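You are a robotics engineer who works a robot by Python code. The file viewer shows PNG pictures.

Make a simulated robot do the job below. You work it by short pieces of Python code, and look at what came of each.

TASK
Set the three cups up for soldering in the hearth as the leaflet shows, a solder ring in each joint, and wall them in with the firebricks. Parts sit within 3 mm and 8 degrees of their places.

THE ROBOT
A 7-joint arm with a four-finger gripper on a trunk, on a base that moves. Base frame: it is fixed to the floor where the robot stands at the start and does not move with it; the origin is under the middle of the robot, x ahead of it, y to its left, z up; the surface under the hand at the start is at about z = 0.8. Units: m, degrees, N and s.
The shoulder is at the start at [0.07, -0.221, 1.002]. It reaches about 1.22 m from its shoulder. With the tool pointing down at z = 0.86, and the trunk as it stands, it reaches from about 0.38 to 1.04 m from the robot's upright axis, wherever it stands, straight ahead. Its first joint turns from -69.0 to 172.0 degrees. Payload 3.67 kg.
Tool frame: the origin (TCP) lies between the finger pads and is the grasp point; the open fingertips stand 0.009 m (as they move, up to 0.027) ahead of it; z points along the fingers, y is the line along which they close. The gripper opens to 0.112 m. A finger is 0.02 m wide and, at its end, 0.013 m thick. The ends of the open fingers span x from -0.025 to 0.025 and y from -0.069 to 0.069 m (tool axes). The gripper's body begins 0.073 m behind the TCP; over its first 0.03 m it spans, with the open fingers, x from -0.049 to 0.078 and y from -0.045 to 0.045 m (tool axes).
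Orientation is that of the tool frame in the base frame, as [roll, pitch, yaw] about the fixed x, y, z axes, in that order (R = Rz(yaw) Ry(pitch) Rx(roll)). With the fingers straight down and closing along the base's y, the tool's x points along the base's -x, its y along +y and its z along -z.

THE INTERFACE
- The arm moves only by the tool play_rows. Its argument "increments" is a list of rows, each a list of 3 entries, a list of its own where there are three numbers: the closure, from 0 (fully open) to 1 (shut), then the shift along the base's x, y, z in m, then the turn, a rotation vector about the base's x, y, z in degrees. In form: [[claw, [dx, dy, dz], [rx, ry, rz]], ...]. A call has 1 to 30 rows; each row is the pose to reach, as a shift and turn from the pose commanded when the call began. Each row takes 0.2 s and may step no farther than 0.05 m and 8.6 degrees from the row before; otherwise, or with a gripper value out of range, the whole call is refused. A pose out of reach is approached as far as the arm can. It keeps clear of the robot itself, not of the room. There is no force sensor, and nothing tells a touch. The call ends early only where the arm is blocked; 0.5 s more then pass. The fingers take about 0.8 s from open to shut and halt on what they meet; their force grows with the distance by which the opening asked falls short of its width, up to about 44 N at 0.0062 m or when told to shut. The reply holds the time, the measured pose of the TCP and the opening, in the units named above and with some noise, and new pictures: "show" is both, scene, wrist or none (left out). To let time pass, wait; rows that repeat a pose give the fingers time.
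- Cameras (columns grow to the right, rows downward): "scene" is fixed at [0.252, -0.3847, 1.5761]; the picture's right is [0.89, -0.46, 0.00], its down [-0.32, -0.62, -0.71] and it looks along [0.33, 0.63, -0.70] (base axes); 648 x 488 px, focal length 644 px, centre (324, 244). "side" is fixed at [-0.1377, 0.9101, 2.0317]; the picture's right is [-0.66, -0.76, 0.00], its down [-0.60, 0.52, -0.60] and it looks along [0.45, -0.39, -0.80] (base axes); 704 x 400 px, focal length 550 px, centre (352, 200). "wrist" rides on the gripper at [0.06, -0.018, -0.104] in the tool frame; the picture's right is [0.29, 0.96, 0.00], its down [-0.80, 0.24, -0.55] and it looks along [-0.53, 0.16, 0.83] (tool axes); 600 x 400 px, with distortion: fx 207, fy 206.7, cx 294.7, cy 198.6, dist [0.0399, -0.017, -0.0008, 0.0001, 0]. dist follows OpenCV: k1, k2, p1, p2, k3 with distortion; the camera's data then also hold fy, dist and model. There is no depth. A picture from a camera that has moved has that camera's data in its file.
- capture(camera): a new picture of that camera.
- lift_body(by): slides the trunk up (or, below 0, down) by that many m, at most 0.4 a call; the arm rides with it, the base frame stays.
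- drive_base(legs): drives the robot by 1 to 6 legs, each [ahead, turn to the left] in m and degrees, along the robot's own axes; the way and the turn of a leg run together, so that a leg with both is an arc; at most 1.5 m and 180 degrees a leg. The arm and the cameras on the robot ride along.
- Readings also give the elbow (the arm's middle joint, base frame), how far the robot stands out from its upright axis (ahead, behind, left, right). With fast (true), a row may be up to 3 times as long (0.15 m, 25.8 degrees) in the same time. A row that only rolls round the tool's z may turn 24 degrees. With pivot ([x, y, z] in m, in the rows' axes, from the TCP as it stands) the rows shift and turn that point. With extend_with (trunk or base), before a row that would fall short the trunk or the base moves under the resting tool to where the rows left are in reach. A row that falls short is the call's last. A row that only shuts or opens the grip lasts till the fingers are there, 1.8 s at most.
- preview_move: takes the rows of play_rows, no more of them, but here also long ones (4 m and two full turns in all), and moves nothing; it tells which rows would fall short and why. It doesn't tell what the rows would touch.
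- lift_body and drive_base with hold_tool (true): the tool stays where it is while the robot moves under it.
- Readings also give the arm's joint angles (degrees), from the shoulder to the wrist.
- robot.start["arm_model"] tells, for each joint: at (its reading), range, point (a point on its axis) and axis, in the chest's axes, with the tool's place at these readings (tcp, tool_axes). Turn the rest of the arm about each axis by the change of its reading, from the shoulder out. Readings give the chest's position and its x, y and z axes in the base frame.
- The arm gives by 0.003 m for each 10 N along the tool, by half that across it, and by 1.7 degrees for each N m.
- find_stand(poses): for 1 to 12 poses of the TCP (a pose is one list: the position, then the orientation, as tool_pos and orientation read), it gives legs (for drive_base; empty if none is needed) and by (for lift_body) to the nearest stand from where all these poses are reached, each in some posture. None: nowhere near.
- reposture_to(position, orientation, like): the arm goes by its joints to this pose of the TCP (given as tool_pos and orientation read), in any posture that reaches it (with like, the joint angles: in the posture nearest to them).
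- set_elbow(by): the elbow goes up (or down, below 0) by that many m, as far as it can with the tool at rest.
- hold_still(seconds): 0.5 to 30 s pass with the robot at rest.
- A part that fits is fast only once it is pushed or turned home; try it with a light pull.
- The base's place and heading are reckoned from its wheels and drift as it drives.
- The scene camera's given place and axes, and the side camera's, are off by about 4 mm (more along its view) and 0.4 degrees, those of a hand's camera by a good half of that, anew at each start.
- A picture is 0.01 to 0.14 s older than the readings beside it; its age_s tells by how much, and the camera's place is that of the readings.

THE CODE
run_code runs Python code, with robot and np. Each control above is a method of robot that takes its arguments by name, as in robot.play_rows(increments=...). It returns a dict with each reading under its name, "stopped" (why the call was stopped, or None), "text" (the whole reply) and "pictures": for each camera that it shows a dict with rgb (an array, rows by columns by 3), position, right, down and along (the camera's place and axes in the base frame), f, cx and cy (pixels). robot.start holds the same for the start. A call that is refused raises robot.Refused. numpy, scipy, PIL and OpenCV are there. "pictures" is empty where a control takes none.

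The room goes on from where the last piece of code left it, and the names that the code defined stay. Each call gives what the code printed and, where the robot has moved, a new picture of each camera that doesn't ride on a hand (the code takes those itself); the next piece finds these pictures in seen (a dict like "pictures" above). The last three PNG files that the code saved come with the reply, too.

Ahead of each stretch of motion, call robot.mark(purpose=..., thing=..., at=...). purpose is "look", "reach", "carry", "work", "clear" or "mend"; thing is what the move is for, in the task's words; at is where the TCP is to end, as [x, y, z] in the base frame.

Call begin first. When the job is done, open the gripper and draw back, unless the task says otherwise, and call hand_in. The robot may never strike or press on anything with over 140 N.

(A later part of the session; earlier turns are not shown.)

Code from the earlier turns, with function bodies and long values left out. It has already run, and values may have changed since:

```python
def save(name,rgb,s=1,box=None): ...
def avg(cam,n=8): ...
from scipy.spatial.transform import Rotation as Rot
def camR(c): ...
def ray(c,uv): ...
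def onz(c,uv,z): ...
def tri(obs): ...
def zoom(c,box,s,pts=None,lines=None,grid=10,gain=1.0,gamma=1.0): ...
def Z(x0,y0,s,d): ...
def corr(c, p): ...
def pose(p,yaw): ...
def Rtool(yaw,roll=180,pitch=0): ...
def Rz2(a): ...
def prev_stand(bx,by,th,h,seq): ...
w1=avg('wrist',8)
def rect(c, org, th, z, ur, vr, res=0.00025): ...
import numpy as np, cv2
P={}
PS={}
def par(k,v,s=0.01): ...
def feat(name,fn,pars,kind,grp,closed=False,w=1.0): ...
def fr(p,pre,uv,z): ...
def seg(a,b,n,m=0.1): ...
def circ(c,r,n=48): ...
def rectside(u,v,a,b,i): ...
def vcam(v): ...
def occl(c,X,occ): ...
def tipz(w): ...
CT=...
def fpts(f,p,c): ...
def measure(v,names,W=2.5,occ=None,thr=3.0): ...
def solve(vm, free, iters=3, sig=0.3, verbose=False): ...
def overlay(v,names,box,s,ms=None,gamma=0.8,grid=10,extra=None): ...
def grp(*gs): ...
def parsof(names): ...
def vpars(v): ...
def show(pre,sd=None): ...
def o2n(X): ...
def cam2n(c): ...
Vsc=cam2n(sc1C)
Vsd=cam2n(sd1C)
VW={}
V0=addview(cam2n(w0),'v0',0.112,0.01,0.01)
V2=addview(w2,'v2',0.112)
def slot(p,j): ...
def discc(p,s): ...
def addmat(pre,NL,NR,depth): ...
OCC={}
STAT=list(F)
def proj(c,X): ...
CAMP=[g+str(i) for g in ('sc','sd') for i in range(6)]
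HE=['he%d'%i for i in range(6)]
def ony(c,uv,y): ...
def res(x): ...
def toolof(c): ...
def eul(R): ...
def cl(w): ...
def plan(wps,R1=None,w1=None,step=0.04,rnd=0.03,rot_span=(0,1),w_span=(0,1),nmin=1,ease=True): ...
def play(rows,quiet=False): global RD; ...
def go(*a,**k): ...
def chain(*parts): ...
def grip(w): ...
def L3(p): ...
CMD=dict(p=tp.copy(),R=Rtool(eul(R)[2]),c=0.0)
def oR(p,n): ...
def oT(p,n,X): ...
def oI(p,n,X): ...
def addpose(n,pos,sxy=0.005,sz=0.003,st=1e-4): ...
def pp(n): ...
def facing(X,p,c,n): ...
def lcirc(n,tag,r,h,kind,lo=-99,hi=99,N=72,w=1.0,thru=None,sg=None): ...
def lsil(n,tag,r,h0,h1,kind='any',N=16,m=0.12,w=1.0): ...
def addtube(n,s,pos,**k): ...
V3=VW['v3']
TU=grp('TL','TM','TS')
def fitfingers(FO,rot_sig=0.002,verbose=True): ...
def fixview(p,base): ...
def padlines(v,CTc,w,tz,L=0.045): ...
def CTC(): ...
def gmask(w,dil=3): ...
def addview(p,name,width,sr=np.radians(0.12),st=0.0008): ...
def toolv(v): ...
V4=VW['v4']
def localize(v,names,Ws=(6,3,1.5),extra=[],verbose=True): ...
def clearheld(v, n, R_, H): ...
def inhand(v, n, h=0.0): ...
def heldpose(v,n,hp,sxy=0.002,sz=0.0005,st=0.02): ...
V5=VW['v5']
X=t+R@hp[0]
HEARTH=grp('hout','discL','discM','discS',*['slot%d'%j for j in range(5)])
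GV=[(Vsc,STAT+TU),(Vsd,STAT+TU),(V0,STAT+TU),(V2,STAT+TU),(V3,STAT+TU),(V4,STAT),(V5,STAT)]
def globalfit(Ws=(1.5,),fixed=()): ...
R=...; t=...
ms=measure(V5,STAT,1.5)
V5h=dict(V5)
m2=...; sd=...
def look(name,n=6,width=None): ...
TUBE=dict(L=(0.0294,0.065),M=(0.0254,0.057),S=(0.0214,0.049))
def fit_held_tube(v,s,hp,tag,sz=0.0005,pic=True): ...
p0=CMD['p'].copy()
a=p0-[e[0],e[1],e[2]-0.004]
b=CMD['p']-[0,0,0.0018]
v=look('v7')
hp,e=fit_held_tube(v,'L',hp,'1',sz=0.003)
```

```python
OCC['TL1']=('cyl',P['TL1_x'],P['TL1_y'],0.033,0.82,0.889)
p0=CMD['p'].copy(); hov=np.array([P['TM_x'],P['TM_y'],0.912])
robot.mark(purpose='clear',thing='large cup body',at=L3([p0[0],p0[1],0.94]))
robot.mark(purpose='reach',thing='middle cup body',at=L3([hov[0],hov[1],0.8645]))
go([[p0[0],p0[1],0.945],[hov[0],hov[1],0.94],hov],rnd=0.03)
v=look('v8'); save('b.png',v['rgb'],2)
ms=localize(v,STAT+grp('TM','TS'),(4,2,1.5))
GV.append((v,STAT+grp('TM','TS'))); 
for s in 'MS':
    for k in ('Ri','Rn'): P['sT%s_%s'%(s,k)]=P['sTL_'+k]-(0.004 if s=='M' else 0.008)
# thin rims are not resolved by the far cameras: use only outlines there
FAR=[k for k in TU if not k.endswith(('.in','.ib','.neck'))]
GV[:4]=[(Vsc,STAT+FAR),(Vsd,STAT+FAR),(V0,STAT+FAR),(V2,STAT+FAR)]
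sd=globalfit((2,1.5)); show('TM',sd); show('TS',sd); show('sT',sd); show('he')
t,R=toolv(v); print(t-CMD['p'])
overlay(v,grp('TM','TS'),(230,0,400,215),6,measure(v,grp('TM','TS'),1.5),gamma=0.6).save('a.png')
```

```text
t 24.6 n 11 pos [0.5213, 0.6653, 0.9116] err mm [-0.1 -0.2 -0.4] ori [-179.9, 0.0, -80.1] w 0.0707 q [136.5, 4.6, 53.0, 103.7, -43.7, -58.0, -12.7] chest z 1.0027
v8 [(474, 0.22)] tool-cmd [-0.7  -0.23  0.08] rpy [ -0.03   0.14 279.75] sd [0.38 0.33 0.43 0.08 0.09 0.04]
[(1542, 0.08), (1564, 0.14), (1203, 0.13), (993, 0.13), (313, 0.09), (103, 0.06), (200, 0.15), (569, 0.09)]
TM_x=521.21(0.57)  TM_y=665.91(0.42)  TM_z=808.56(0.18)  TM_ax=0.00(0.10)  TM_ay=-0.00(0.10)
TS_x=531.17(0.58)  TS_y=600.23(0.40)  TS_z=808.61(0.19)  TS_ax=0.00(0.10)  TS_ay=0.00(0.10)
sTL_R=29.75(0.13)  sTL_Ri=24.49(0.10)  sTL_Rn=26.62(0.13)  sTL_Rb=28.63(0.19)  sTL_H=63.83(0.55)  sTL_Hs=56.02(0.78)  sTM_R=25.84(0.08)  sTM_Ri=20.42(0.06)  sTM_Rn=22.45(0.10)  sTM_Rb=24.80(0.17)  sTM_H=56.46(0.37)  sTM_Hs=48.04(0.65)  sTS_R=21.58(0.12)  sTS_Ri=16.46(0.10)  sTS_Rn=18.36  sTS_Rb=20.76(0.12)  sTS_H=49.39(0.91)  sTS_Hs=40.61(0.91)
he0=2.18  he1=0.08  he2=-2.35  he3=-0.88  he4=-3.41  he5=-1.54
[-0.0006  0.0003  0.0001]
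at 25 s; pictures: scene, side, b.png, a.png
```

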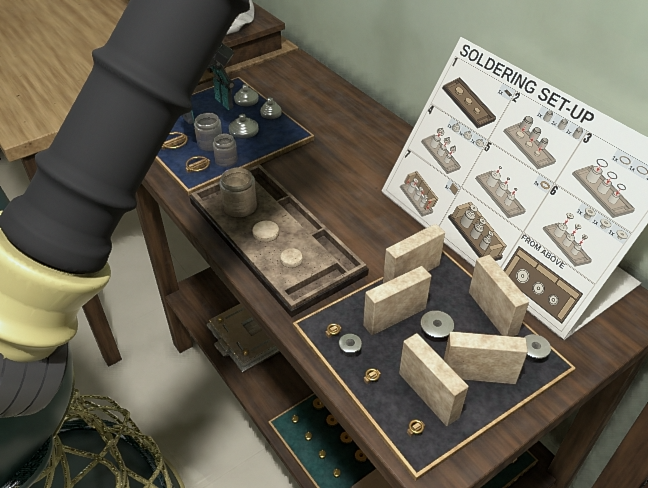

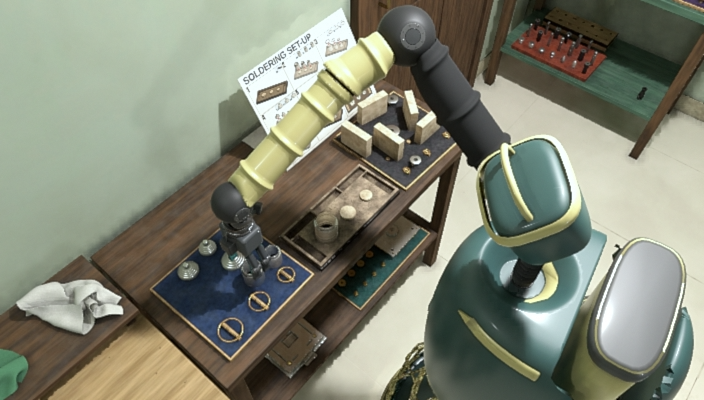

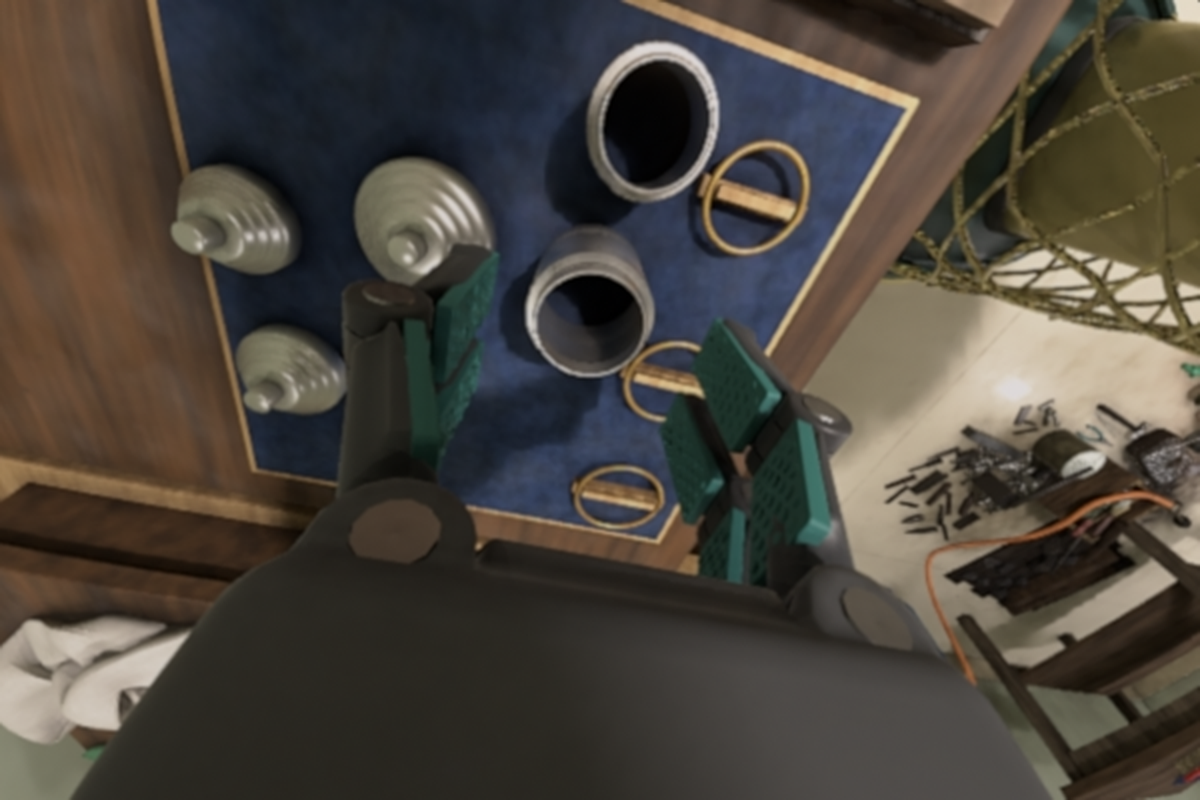

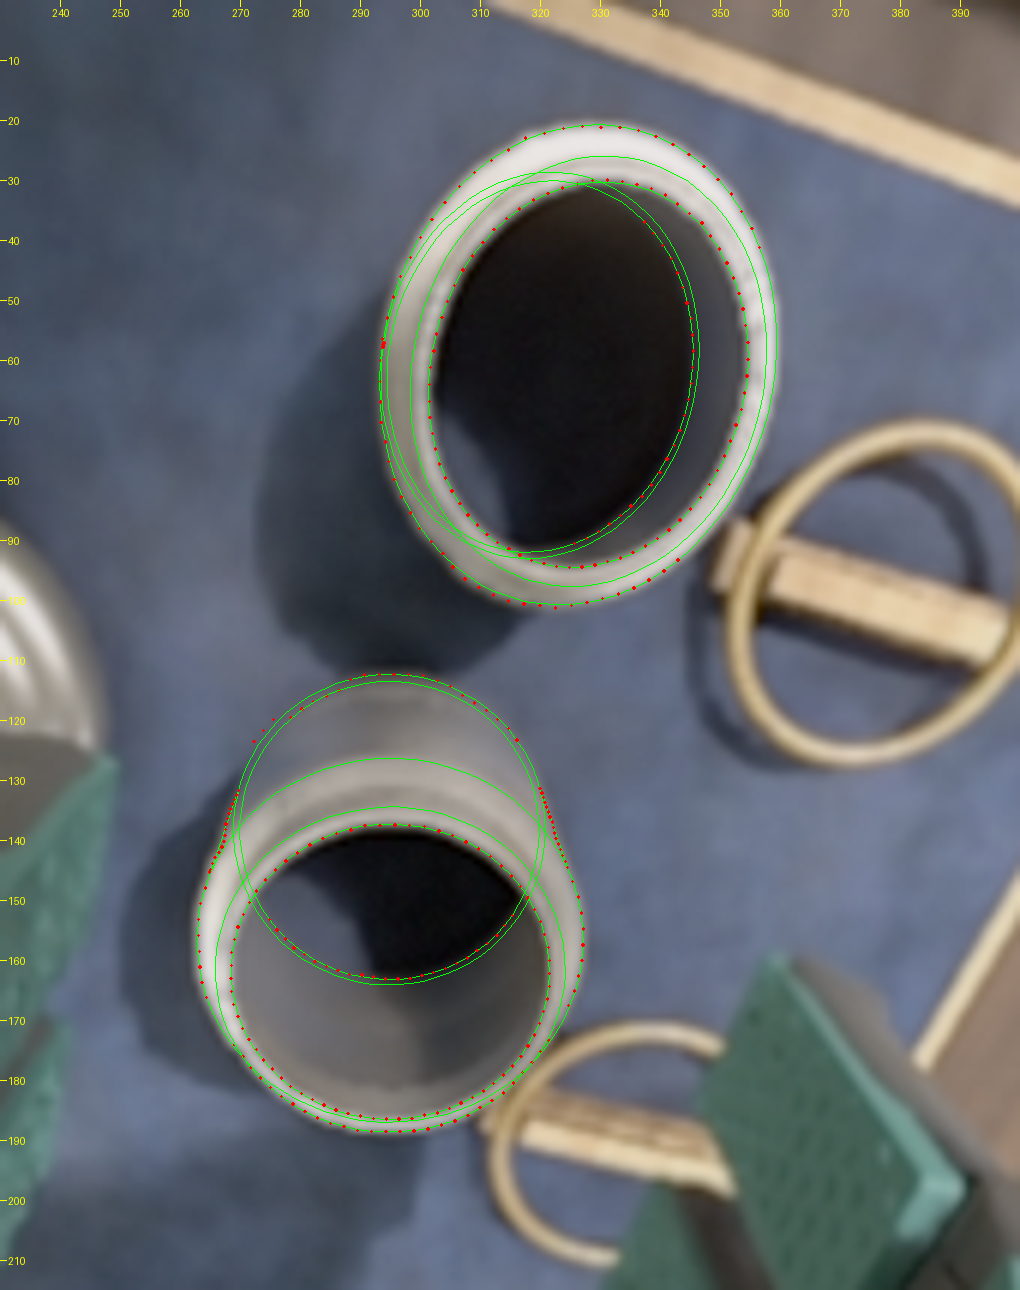

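```python
TUBE=dict(L=(0.0297,0.065),M=(0.0258,0.057),S=(0.0217,0.049))
def pick_tube(v,s,tag):
    R_,H=TUBE[s]; t,R=toolv(v); off=t-CMD['p']; wc=2*np.sqrt(R_**2-0.005**2)
    zt=P['mb_z']+H-0.028+tipz(wc)
    tgt=np.array([P['T'+s+'_x'],P['T'+s+'_y'],zt])-off-R@[0.0005,0,0]
    play(plan([tgt],nmin=4)+[(cl(wc-0.004),tgt,CMD['R'])])
    OCC.pop('T'+s); v=look(tag); hp=(np.array([0.0007,0,zt-P['mb_z']]),np.array([0,0,-1.]))
    hp,e=fit_held_tube(v,s,hp,'g',sz=0.0005); print('z0',P['T'+s+'g_z'])
    return hp
hp=pick_tube(VW['v8'],'M','v9')
assert abs(RD['gripper_width']-0.0506)<0.003 and np.abs(hp[0][:2]).max()<0.003
D=discc(P,'M'); p0=CMD['p'].copy(); hov=np.array([D[0],D[1],D[2]+0.012+hp[0][2]])-CMD['R'].apply(hp[0]*[1,1,0])
robot.mark(purpose='carry',thing='middle cup body',at=L3([D[0],D[1],P['h_z']+hp[0][2]]))
zc=0.886+0.025+hp[0][2]
go([[p0[0],p0[1],zc],[hov[0],hov[1],zc],hov],rnd=0.03)
v=look('v10'); hp,e=fit_held_tube(v,'M',hp,'h')
```

```text
t 26.3 n 5 pos [0.5217, 0.6663, 0.8642] err mm [-0.   0.2  0.2] ori [180.0, 0.1, -80.1] w 0.05 q [134.0, 3.2, 50.9, 104.8, -46.0, -54.1, -11.2] chest z 1.002
v9 [(102, 0.05)] tool-cmd [ 0.29 -0.03  1.  ] rpy [  0.03   0.07 279.83] sd [0.54 0.55 0.53 0.16 0.1  0.06]
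TMg [(177, 0.17)] in hand [-0.35 -0.47 55.95] [ 0.0019 -0.003  -1.    ] bottom-disc [  5.78 301.91 -19.95] above hearth -11.19
z0 0.8090399710282875
t 30.2 n 17 pos [0.5159, 0.3636, 0.8959] err mm [-0.4 -0.6 -1. ] ori [180.0, 0.1, -80.1] w 0.05 q [148.9, 34.4, 38.4, 132.1, -56.9, -56.5, -16.3] chest z 1.002
v10 [(170, 0.16)] tool-cmd [ 0.26 -0.15 -0.69] rpy [  0.04   0.09 279.86] sd [1.01 0.72 0.65 0.17 0.17 0.12]
TMh [(153, 0.27)] in hand [-0.3  -0.58 56.49] [-0.0022 -0.0016 -1.    ] bottom-disc [ 0.4  -0.09 10.78] above hearth 19.54
at 30 s; pictures: scene, side, a.png
```

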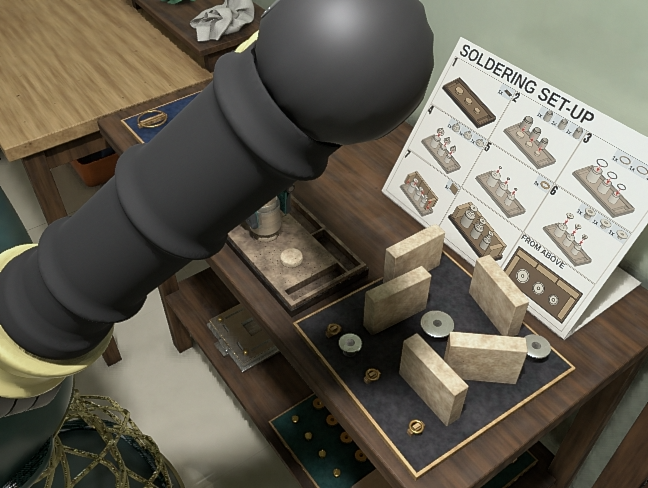

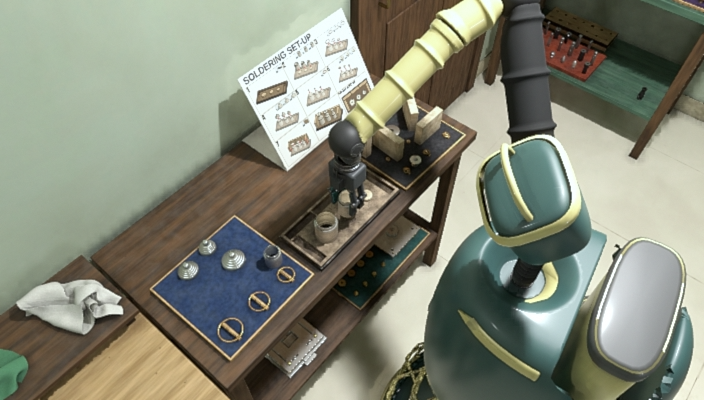

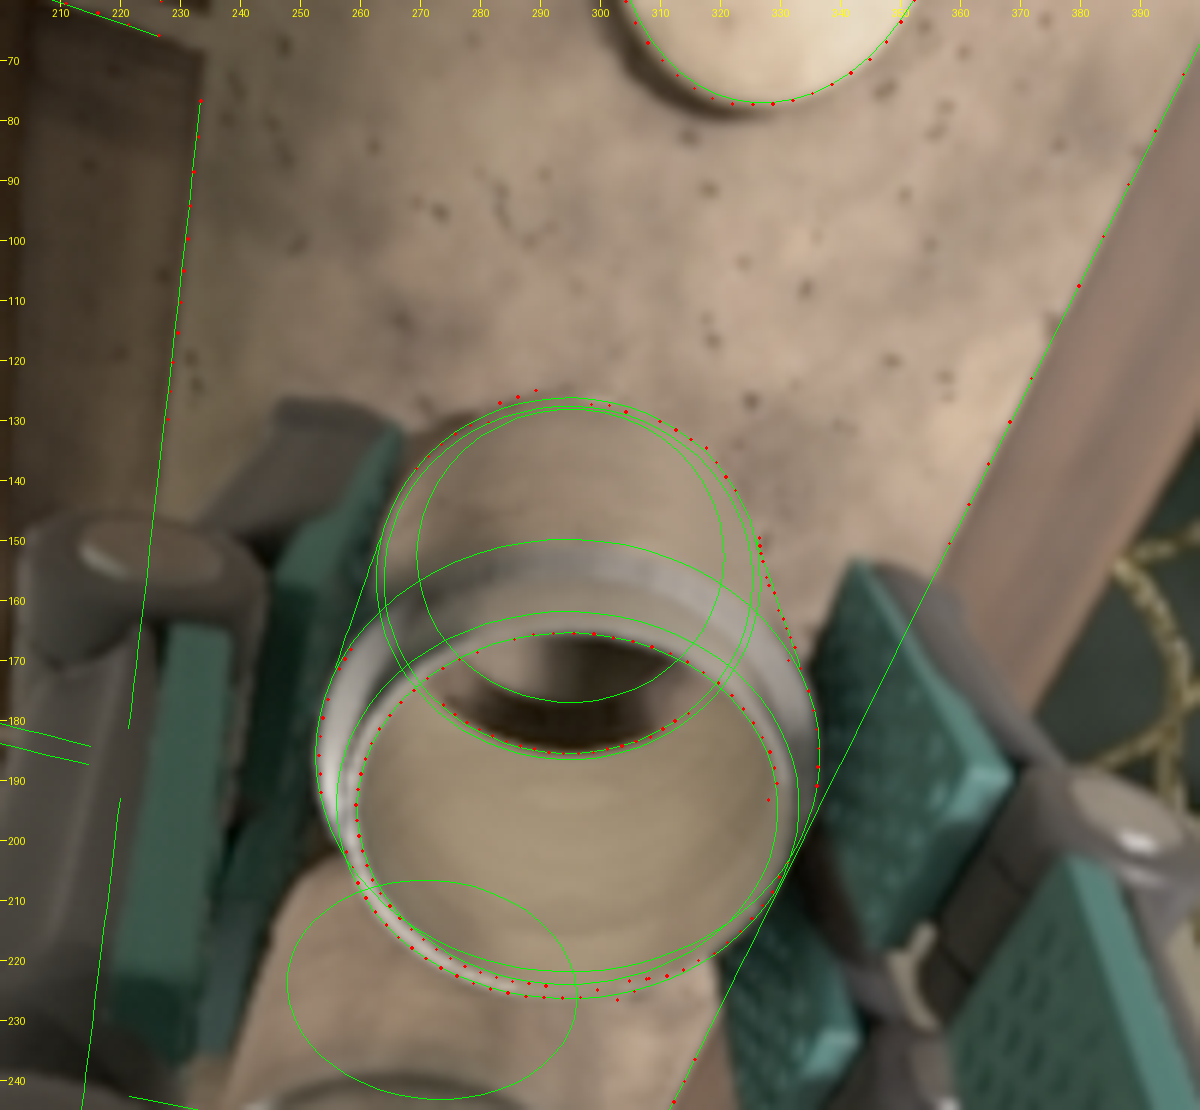

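```python
GV.append((VW['v10'],STAT))
def seat_tube(s,v,e,wopen,tag):
    t,R=toolv(v); off=t-CMD['p']
    p0=CMD['p'].copy(); a=p0-[e[0],e[1],e[2]-0.004]; b=a-[0,0,0.004+P['h_dh']+(0.001-off[2])-0.0002]
    play(chain((([a],),dict(nmin=2,ease=False)),(([b],),dict(nmin=3)))+[(CMD['c'],b,CMD['R']),(cl(wopen),b,CMD['R'])])
    v=look(tag); h,e=fit_held_tube(v,s,hp,'1',sz=0.003)
    OCC['T'+s+'1']=('cyl',P['T'+s+'1_x'],P['T'+s+'1_y'],TUBE[s][0]+0.003,0.82,0.823+TUBE[s][1])
seat_tube('M',VW['v10'],e,0.063,'v11')
```

```text
t 31.8 n 7 pos [0.515, 0.3657, 0.8759] err mm [-0.8  1.4 -0. ] ori [180.0, 0.1, -80.1] w 0.0632 q [147.3, 33.8, 37.7, 132.8, -59.1, -54.6, -14.8] chest z 1.0023
v11 [(157, 0.2)] tool-cmd [-0.46  0.3   1.12] rpy [  0.04   0.12 279.96] sd [0.94 0.67 0.64 0.15 0.14 0.1 ]
TM1 [(166, 0.22)] in hand [-0.03 -0.92 56.56] [-0.0002 -0.0004 -1.    ] bottom-disc [-0.33  0.27 -8.51] above hearth 0.25
at 32 s; pictures: scene, side, a.png
```

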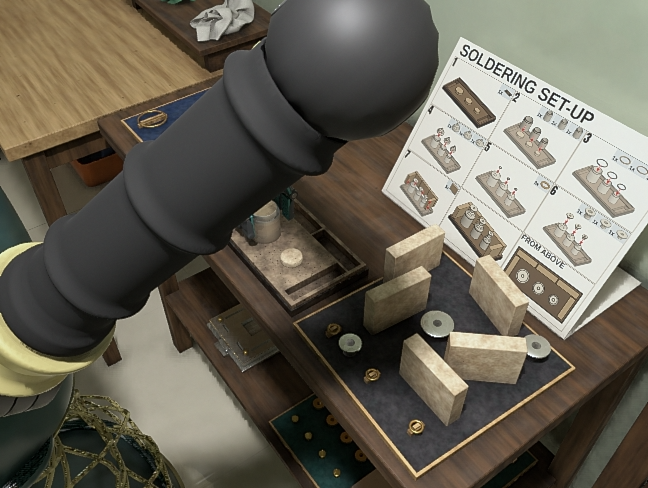

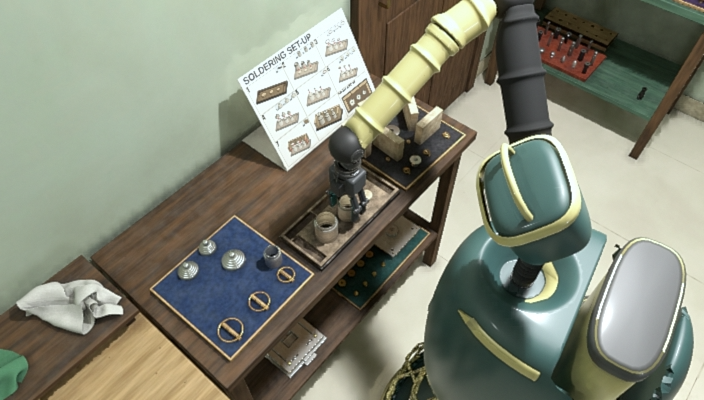

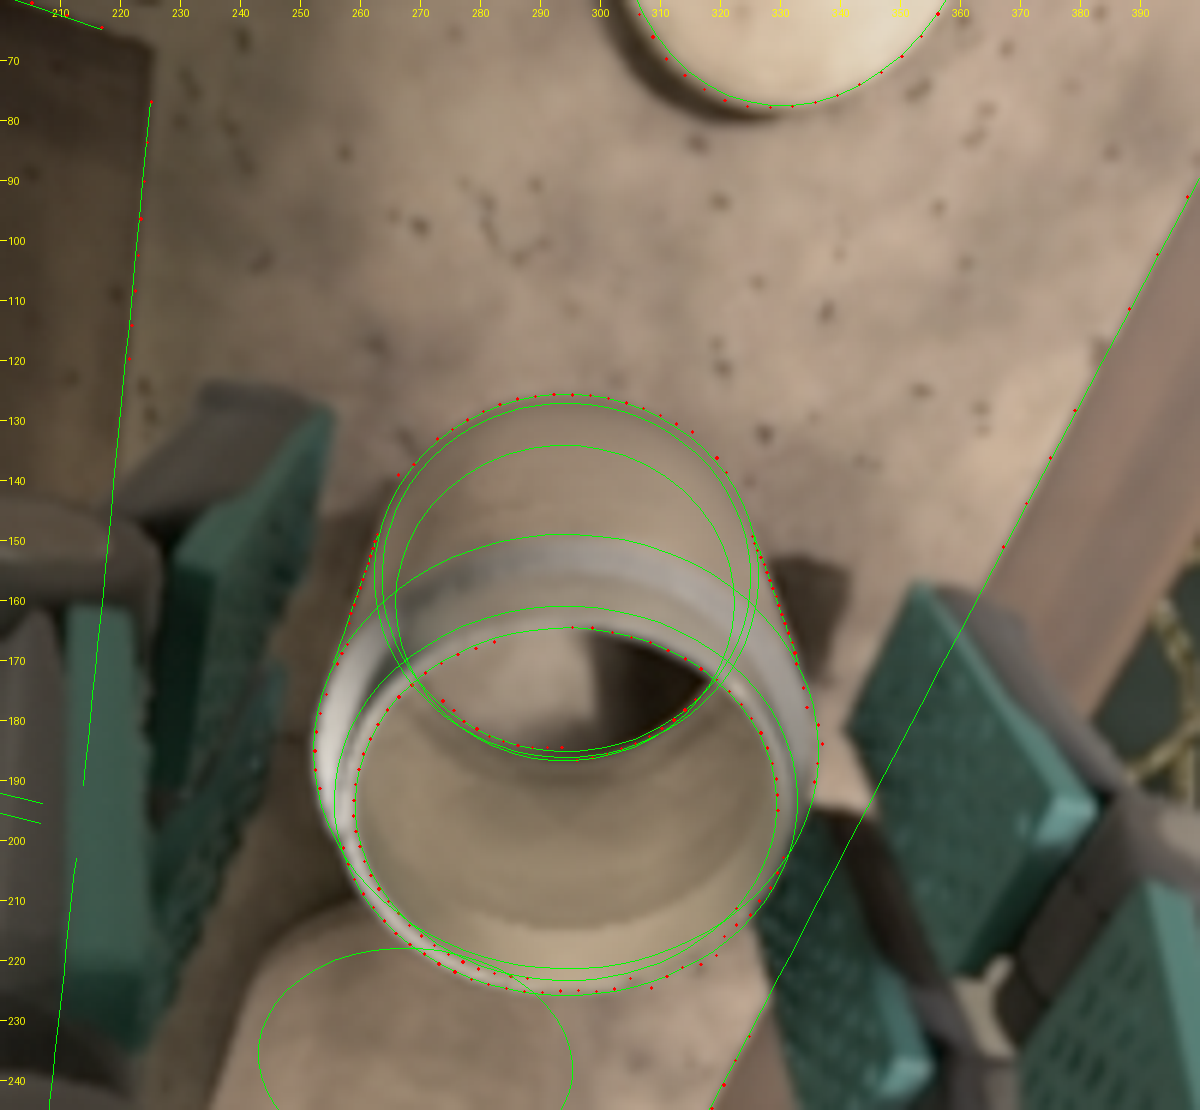

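```python
s='S'; R_,H=TUBE[s]; wc=2*np.sqrt(R_**2-0.005**2); zt=P['mb_z']+H-0.026+tipz(wc)
p0=CMD['p'].copy(); tgt=np.array([P['TS_x'],P['TS_y'],zt])
robot.mark(purpose='reach',thing='small cup body',at=L3(tgt))
play(plan([[p0[0],p0[1],0.945],[tgt[0],tgt[1],0.94],tgt],rnd=0.03)+[(CMD['c'],tgt,CMD['R']),(cl(wc-0.004),tgt,CMD['R'])])
OCC.pop('TS'); v=look('v12'); hp=(np.array([0,-0.0005,zt-P['mb_z']]),np.array([0,0,-1.]))
hp,e=fit_held_tube(v,s,hp,'g',sz=0.0005); print(P['TSg_z'])
assert abs(RD['gripper_width']-wc)<0.003 and np.abs(hp[0][:2]).max()<0.003
D=discc(P,'S'); p0=CMD['p'].copy(); hov=np.array([D[0],D[1],D[2]+0.012+hp[0][2]])-CMD['R'].apply(hp[0]*[1,1,0])
robot.mark(purpose='carry',thing='small cup body',at=L3([D[0],D[1],P['h_z']+hp[0][2]]))
zc=0.886+0.025+hp[0][2]
go([[p0[0],p0[1],zc],[hov[0],hov[1],zc],hov],rnd=0.03)
v=look('v13'); hp,e=fit_held_tube(v,'S',hp,'h'); save('b.png',v['rgb'],2)
```

```text
t 35.5 n 15 pos [0.5325, 0.6004, 0.8588] err mm [ 1.3  0.2 -0.4] ori [180.0, 0.2, -80.1] w 0.042 q [135.5, 9.3, 48.4, 111.4, -49.1, -52.3, -11.6] chest z 1.0024
v12 [(189, 0.22)] tool-cmd [-0.07 -0.13  0.11] rpy [ -0.15   0.07 279.98] sd [0.77 0.34 0.33 0.1  0.12 0.06]
TSg [(180, 0.19)] in hand [-0.48 -0.35 50.79] [ 0.0054 -0.002  -1.    ] bottom-disc [  1.58 312.08 -20.51] above hearth -11.75
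0.8084761780933637
t 39.2 n 17 pos [0.53, 0.2882, 0.8917] err mm [ 0.6  0.1 -0.1] ori [179.9, 0.1, -80.1] w 0.042 q [152.0, 44.8, 33.3, 134.7, -62.1, -61.5, -20.4] chest z 1.0027
v13 [(182, 0.13)] tool-cmd [ 0.49 -0.11  0.16] rpy [ -0.08  -0.   279.9 ] sd [1.09 0.84 0.67 0.19 0.2  0.11]
TSh [(157, 0.2)] in hand [-0.4  -0.59 51.06] [ 0.0011  0.002  -1.    ] bottom-disc [ 0.66 -0.16 11.89] above hearth 20.65
at 39 s; pictures: scene, side, a.png, b.png
```

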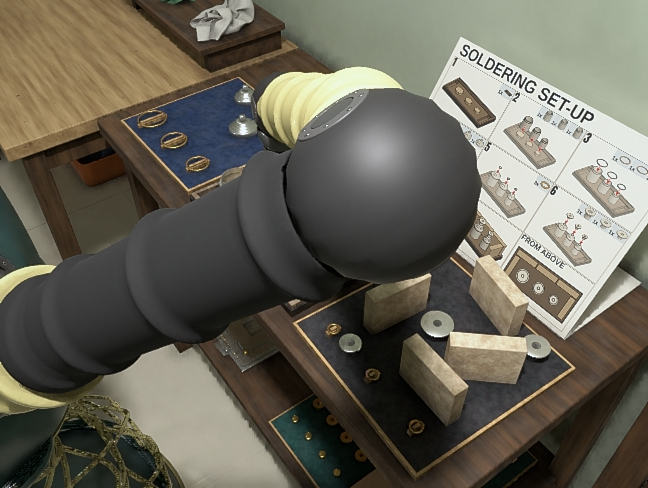

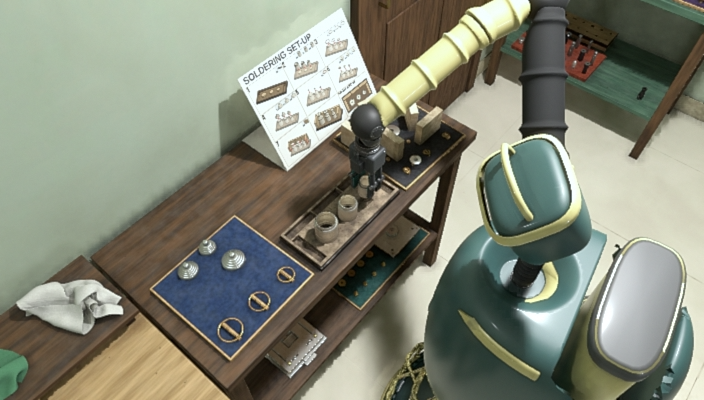

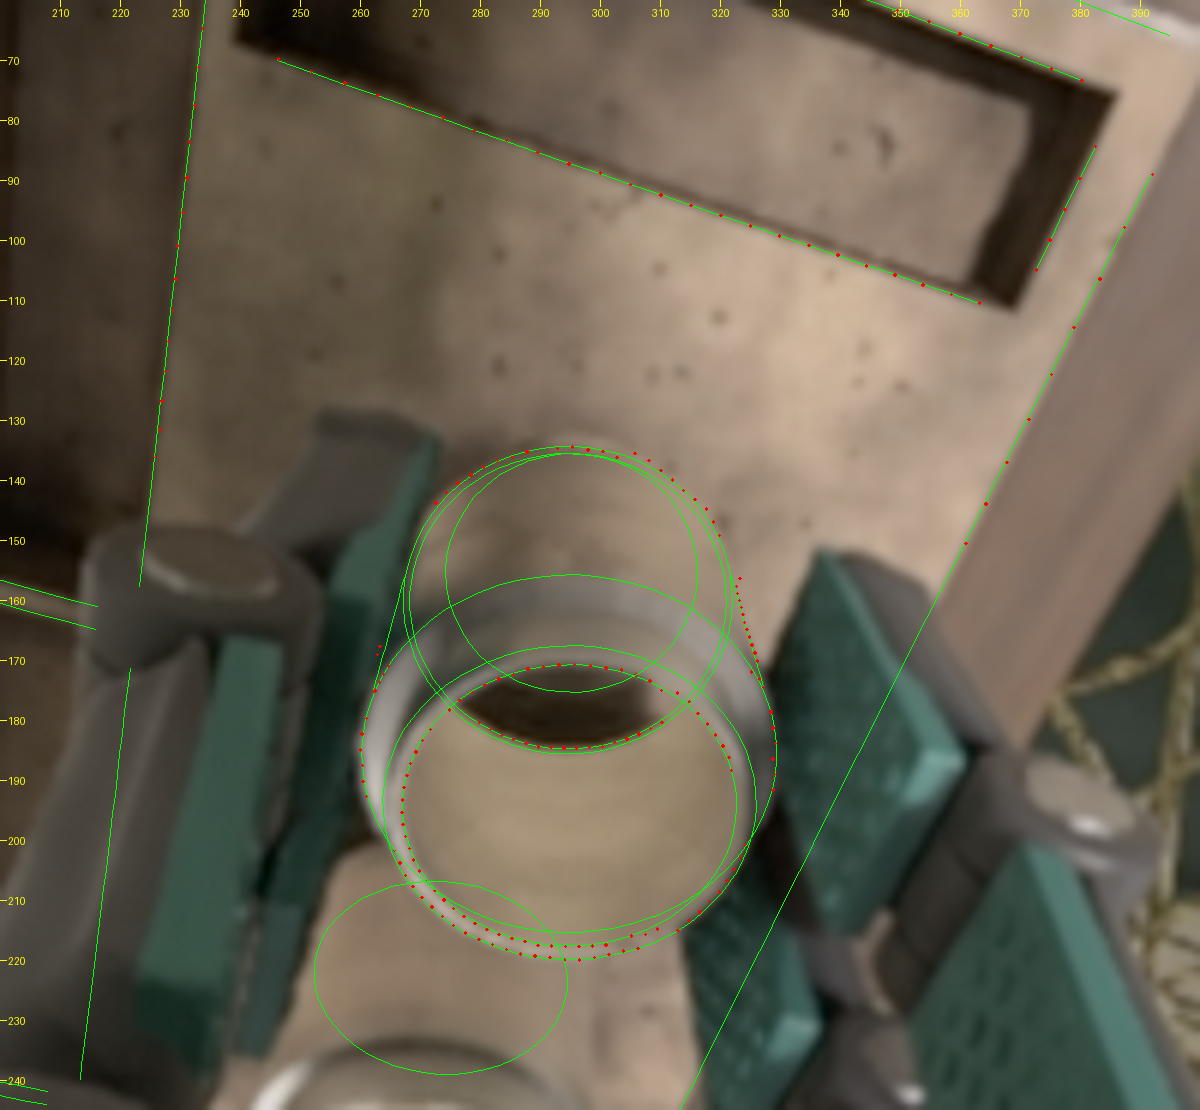

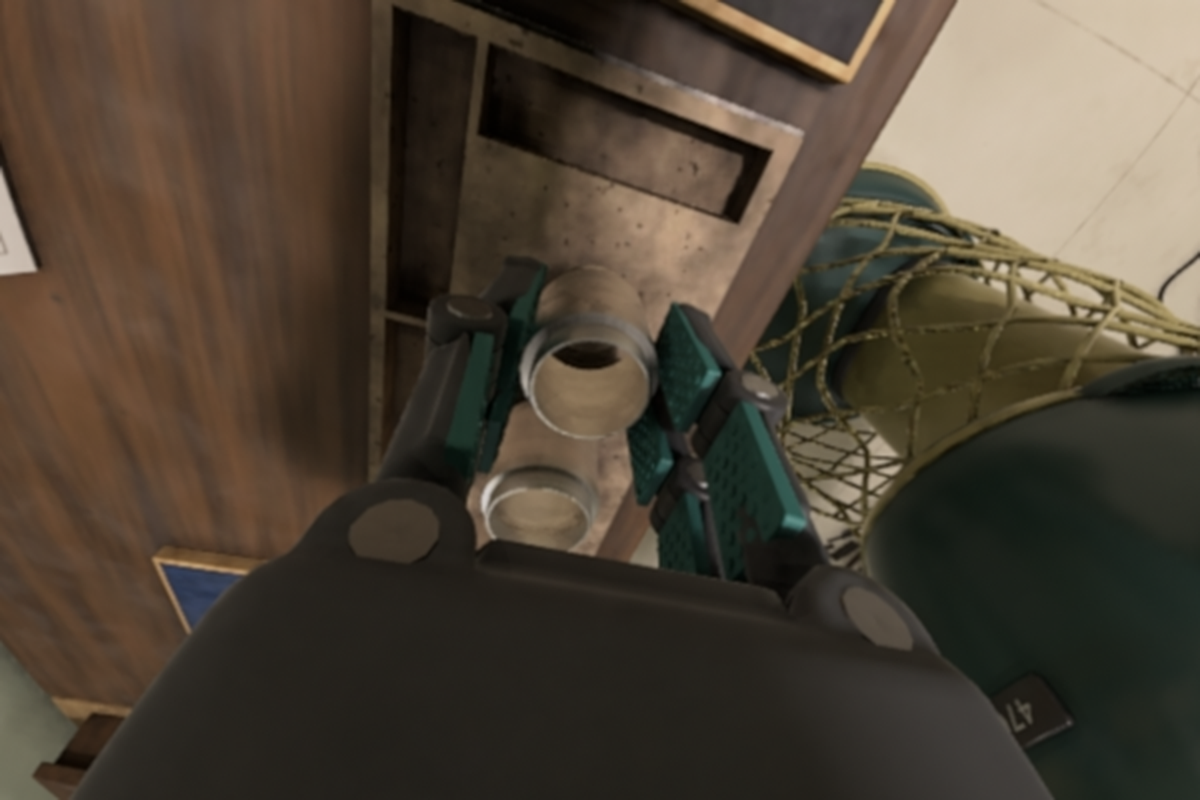

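```python
GV.append((VW['v13'],STAT))
seat_tube('S',VW['v13'],e,0.056,'v14')
v=VW['v14']; zoom(v,(225,120,375,290),8,gamma=0.8).save('b.png')
V8=VW['v8']; zoom(V8,(75,65,260,220),7,gamma=0.7).save('c.png')
```

```text
t 40.9 n 7 pos [0.5291, 0.2879, 0.8709] err mm [ 0.4 -0.3  0.4] ori [179.9, 0.1, -80.1] w 0.0564 q [150.6, 44.1, 32.1, 135.3, -64.0, -59.4, -19.3] chest z 1.0027
v14 [(166, 0.12)] tool-cmd [ 0.31 -0.11  1.71] rpy [ -0.18   0.08 279.88] sd [1.05 0.81 0.66 0.18 0.17 0.1 ]
TS1 [(168, 0.23)] in hand [ 0.13 -0.64 52.16] [ 0.0007 -0.0034 -1.    ] bottom-disc [-0.13 -0.46 -8.96] above hearth -0.2
at 41 s; pictures: scene, side, a.png, b.png, c.png
```

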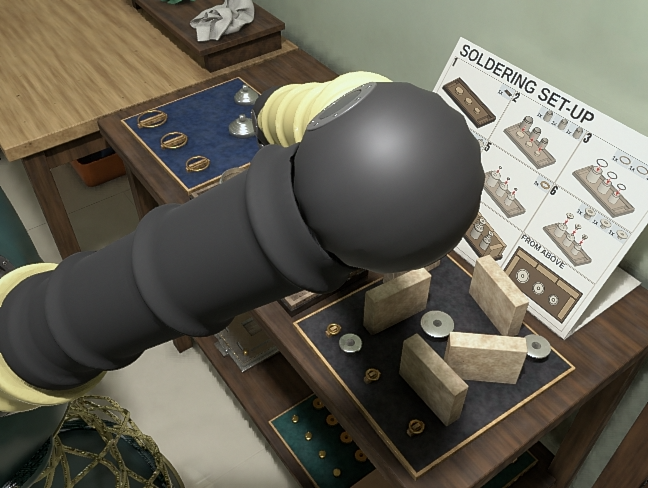

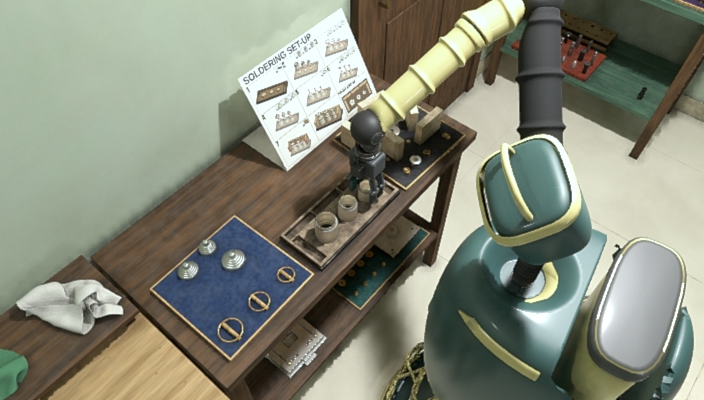

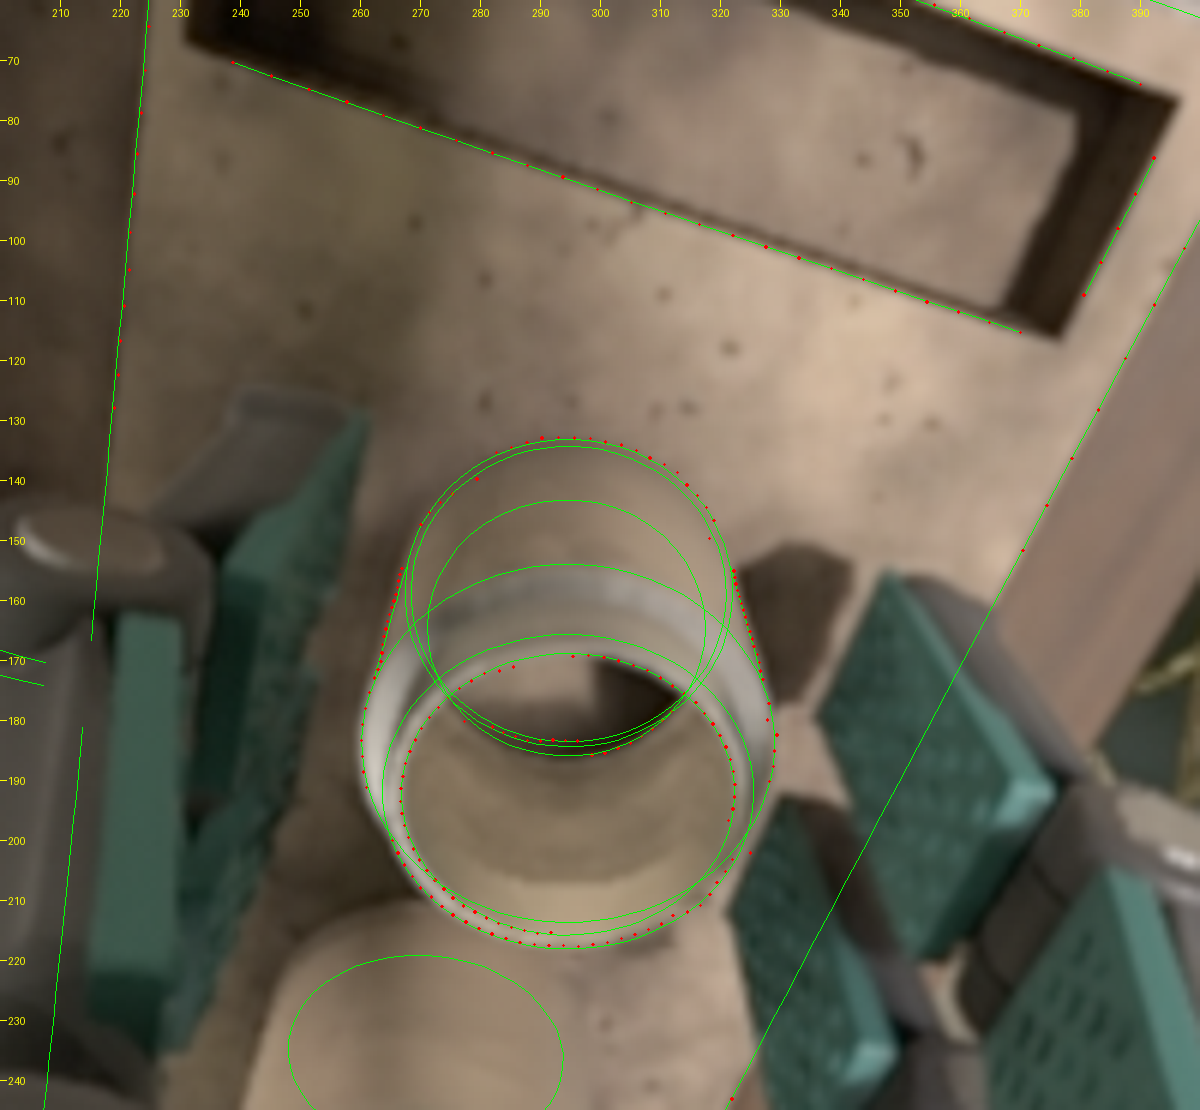

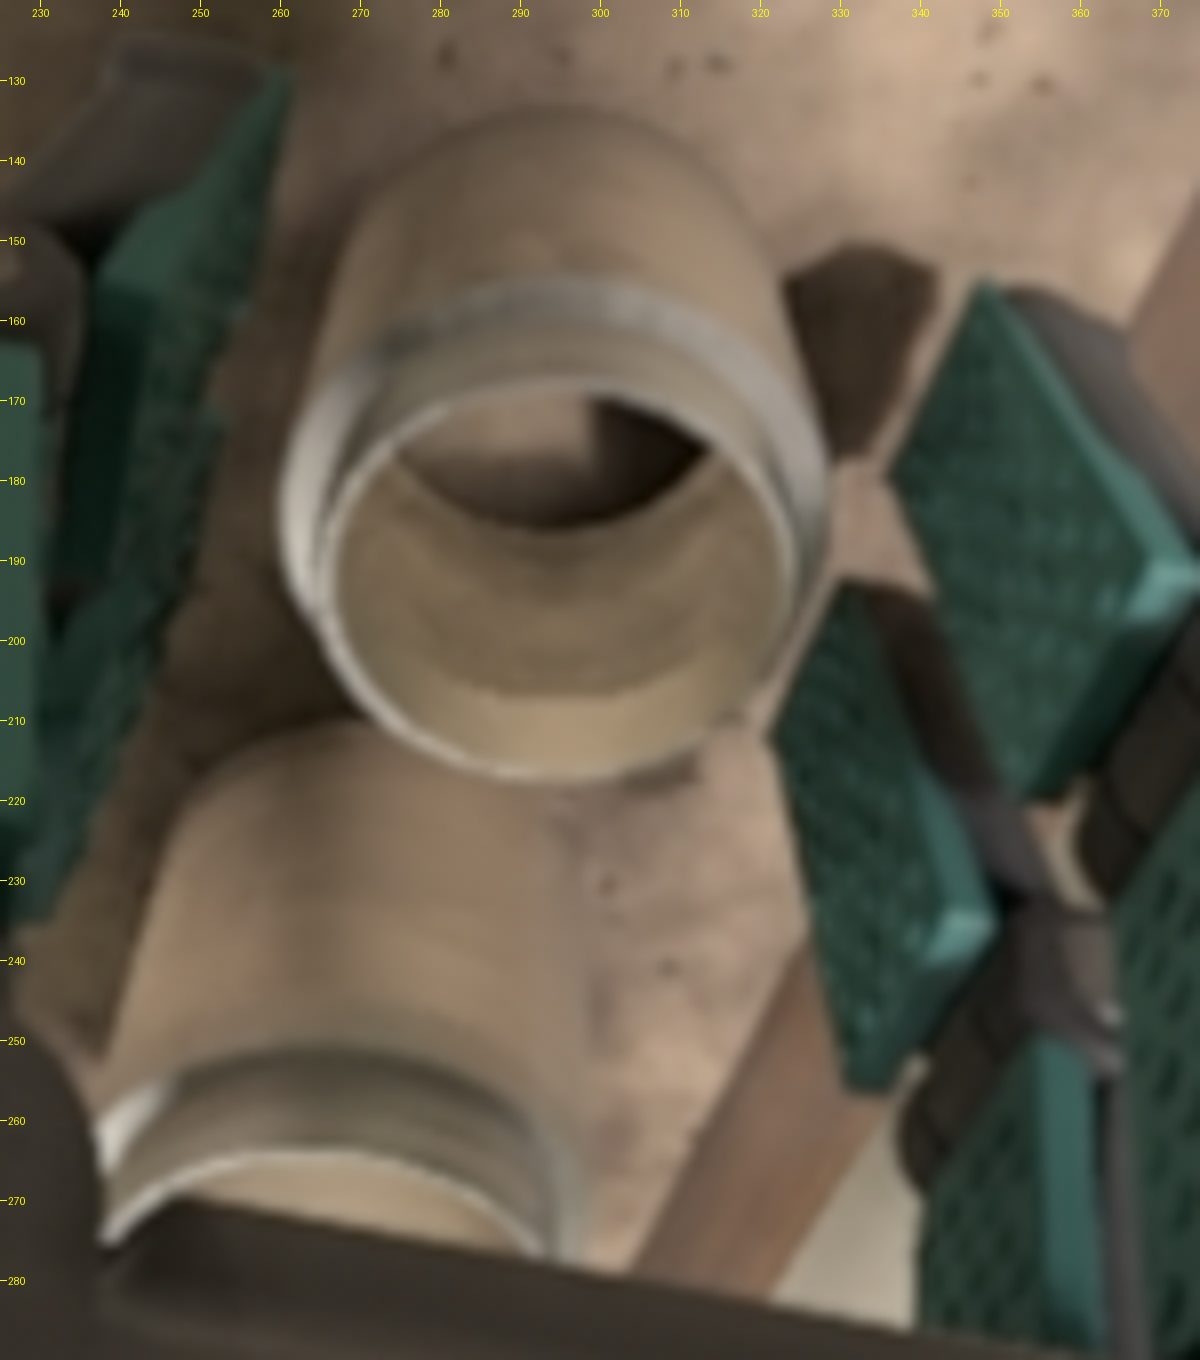

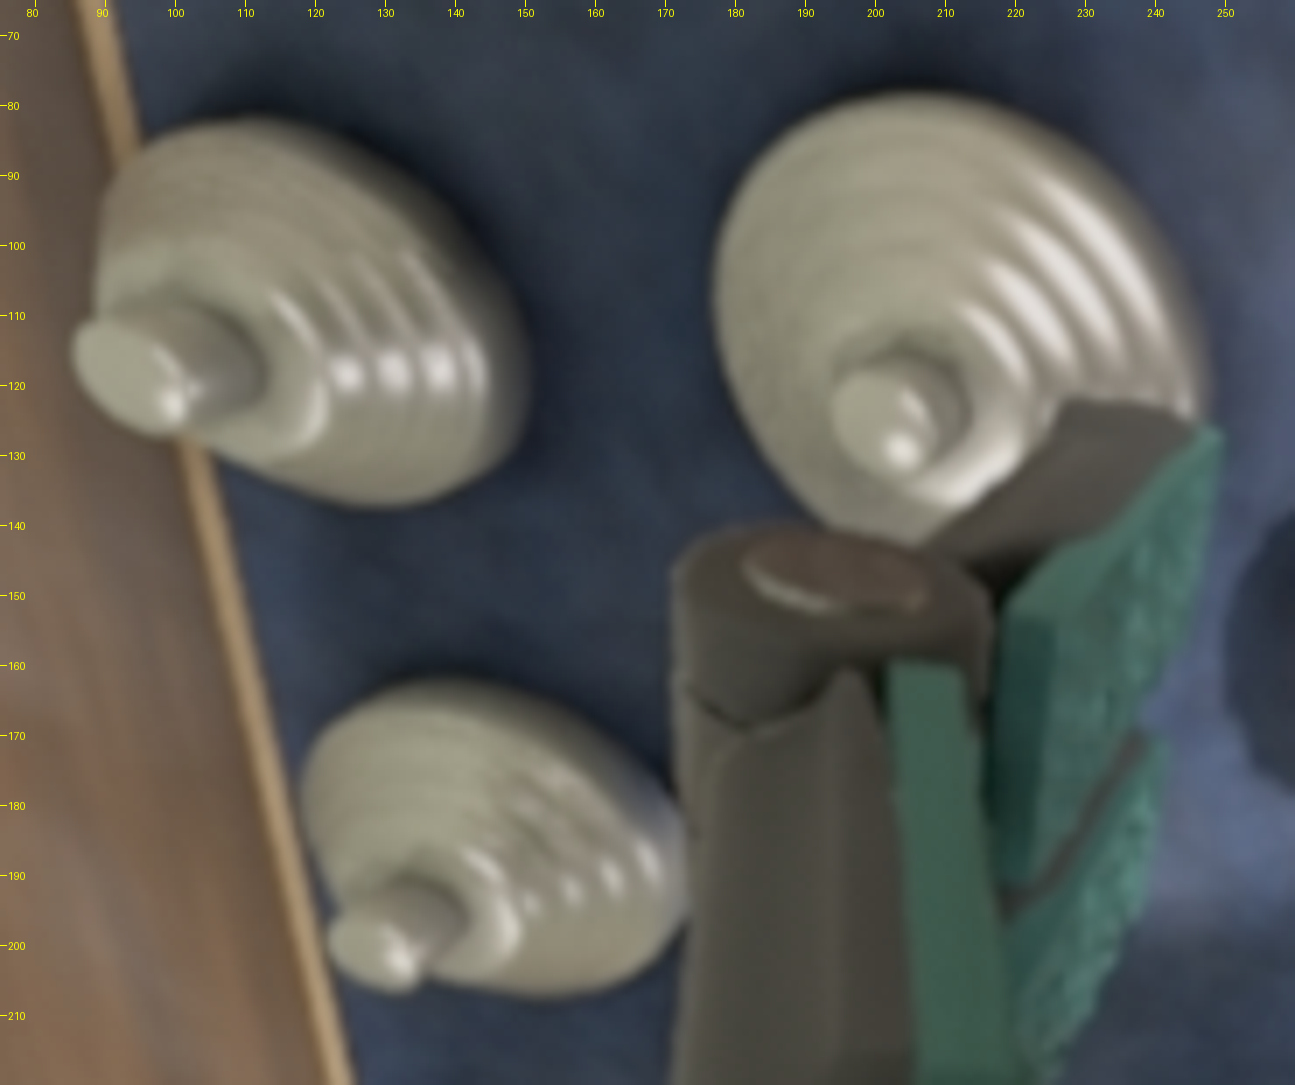

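```python
def handview(v):
    h=dict(CT); h['rgb']=v['rgb']; h['g']='he'; return h
def fittips(v,z0=None,pic=None):
    w=v['width']; par('g_z',tipz(w) if z0 is None else z0,0.005); par('g_h',w/2,0.003); par('g_x1',0.025,0.001); par('g_x2',0.005,0.001); par('g_x0',0,0.002); par('g_t',0.05,0.03); par('g_y0',0,0.00001)
    names=[]; GP=['g_z','g_h','g_x1','g_x2','g_x0','g_t','g_y0']
    for sy in (-1,1):
        for sx in (-1,1):
            nm='g.tip%d%d'%(sy,sx); names.append(nm)
            feat(nm,lambda p,c,sy=sy,sx=sx:seg((p['g_x0']+sx*p['g_x1'],p['g_y0']+sy*p['g_h'],p['g_z']),(p['g_x0']+sx*p['g_x2'],p['g_y0']+sy*p['g_h'],p['g_z']),10,0.15),GP,'any','g')
    for sx,k,L in ((1,'g_x2',0.012),(-1,'g_x1',0.03)):
        nm='g.long%d'%sx; names.append(nm)
        feat(nm,lambda p,c,sx=sx,k=k,L=L:seg((p['g_x0']+sx*p[k],p['g_y0']+p['g_h'],p['g_z']),(p['g_x0']+sx*p[k],p['g_y0']+p['g_h']+p['g_t']*L,p['g_z']-L),10,0.15),GP,'any','g')
    h=handview(v)
    for W in (4,2,1.5):
        ms=measure(h,names,W,occ={}); sd,stats=solve([(h,ms)],['g_z','g_h','g_x0','g_t'])
    print(v['id'],'w',w,stats,end=' '); show('g_',sd)
    if pic: overlay(h,names,(215,110,395,260),7,ms,gamma=0.6).save(pic)
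V1=dict(w1); V1['width']=0.1121; V1['id']='w1'
fittips(V1)
for k,pic in (('v3',None),('v8','a.png'),('v7',None),('v11',None),('v14','b.png')): fittips(VW[k],pic=pic)
print(CTC()['position'])
```

```text
w1 w 0.1121 [(60, 0.16)] g_z=14.44(0.24)  g_h=57.17(0.11)  g_x1=25.00  g_x2=5.00  g_x0=-1.65(0.18)  g_t=21.19(11.36)  g_y0=0.00
v3 w 0.0788 [(60, 0.09)] g_z=26.94(0.30)  g_h=40.29(0.11)  g_x1=25.00  g_x2=5.00  g_x0=-1.38(0.21)  g_t=25.21(9.20)  g_y0=0.00
v8 w 0.0707 [(58, 0.11)] g_z=28.19(0.32)  g_h=35.98(0.09)  g_x1=25.00  g_x2=5.00  g_x0=-1.13(0.27)  g_t=25.11(10.54)  g_y0=0.00
v7 w 0.0707 [(57, 0.1)] g_z=27.85(0.32)  g_h=36.03(0.08)  g_x1=25.00  g_x2=5.00  g_x0=-1.22(0.22)  g_t=32.42(9.24)  g_y0=0.00
v11 w 0.0632 [(60, 0.12)] g_z=29.36(0.32)  g_h=32.32(0.09)  g_x1=25.00  g_x2=5.00  g_x0=-1.08(0.23)  g_t=24.31(9.37)  g_y0=0.00
v14 w 0.0564 [(60, 0.08)] g_z=29.88(0.29)  g_h=28.75(0.07)  g_x1=25.00  g_x2=5.00  g_x0=-0.99(0.23)  g_t=32.97(9.10)  g_y0=0.00
[ 0.0636 -0.0199 -0.1012]
at 41 s; pictures: a.png, b.png
```

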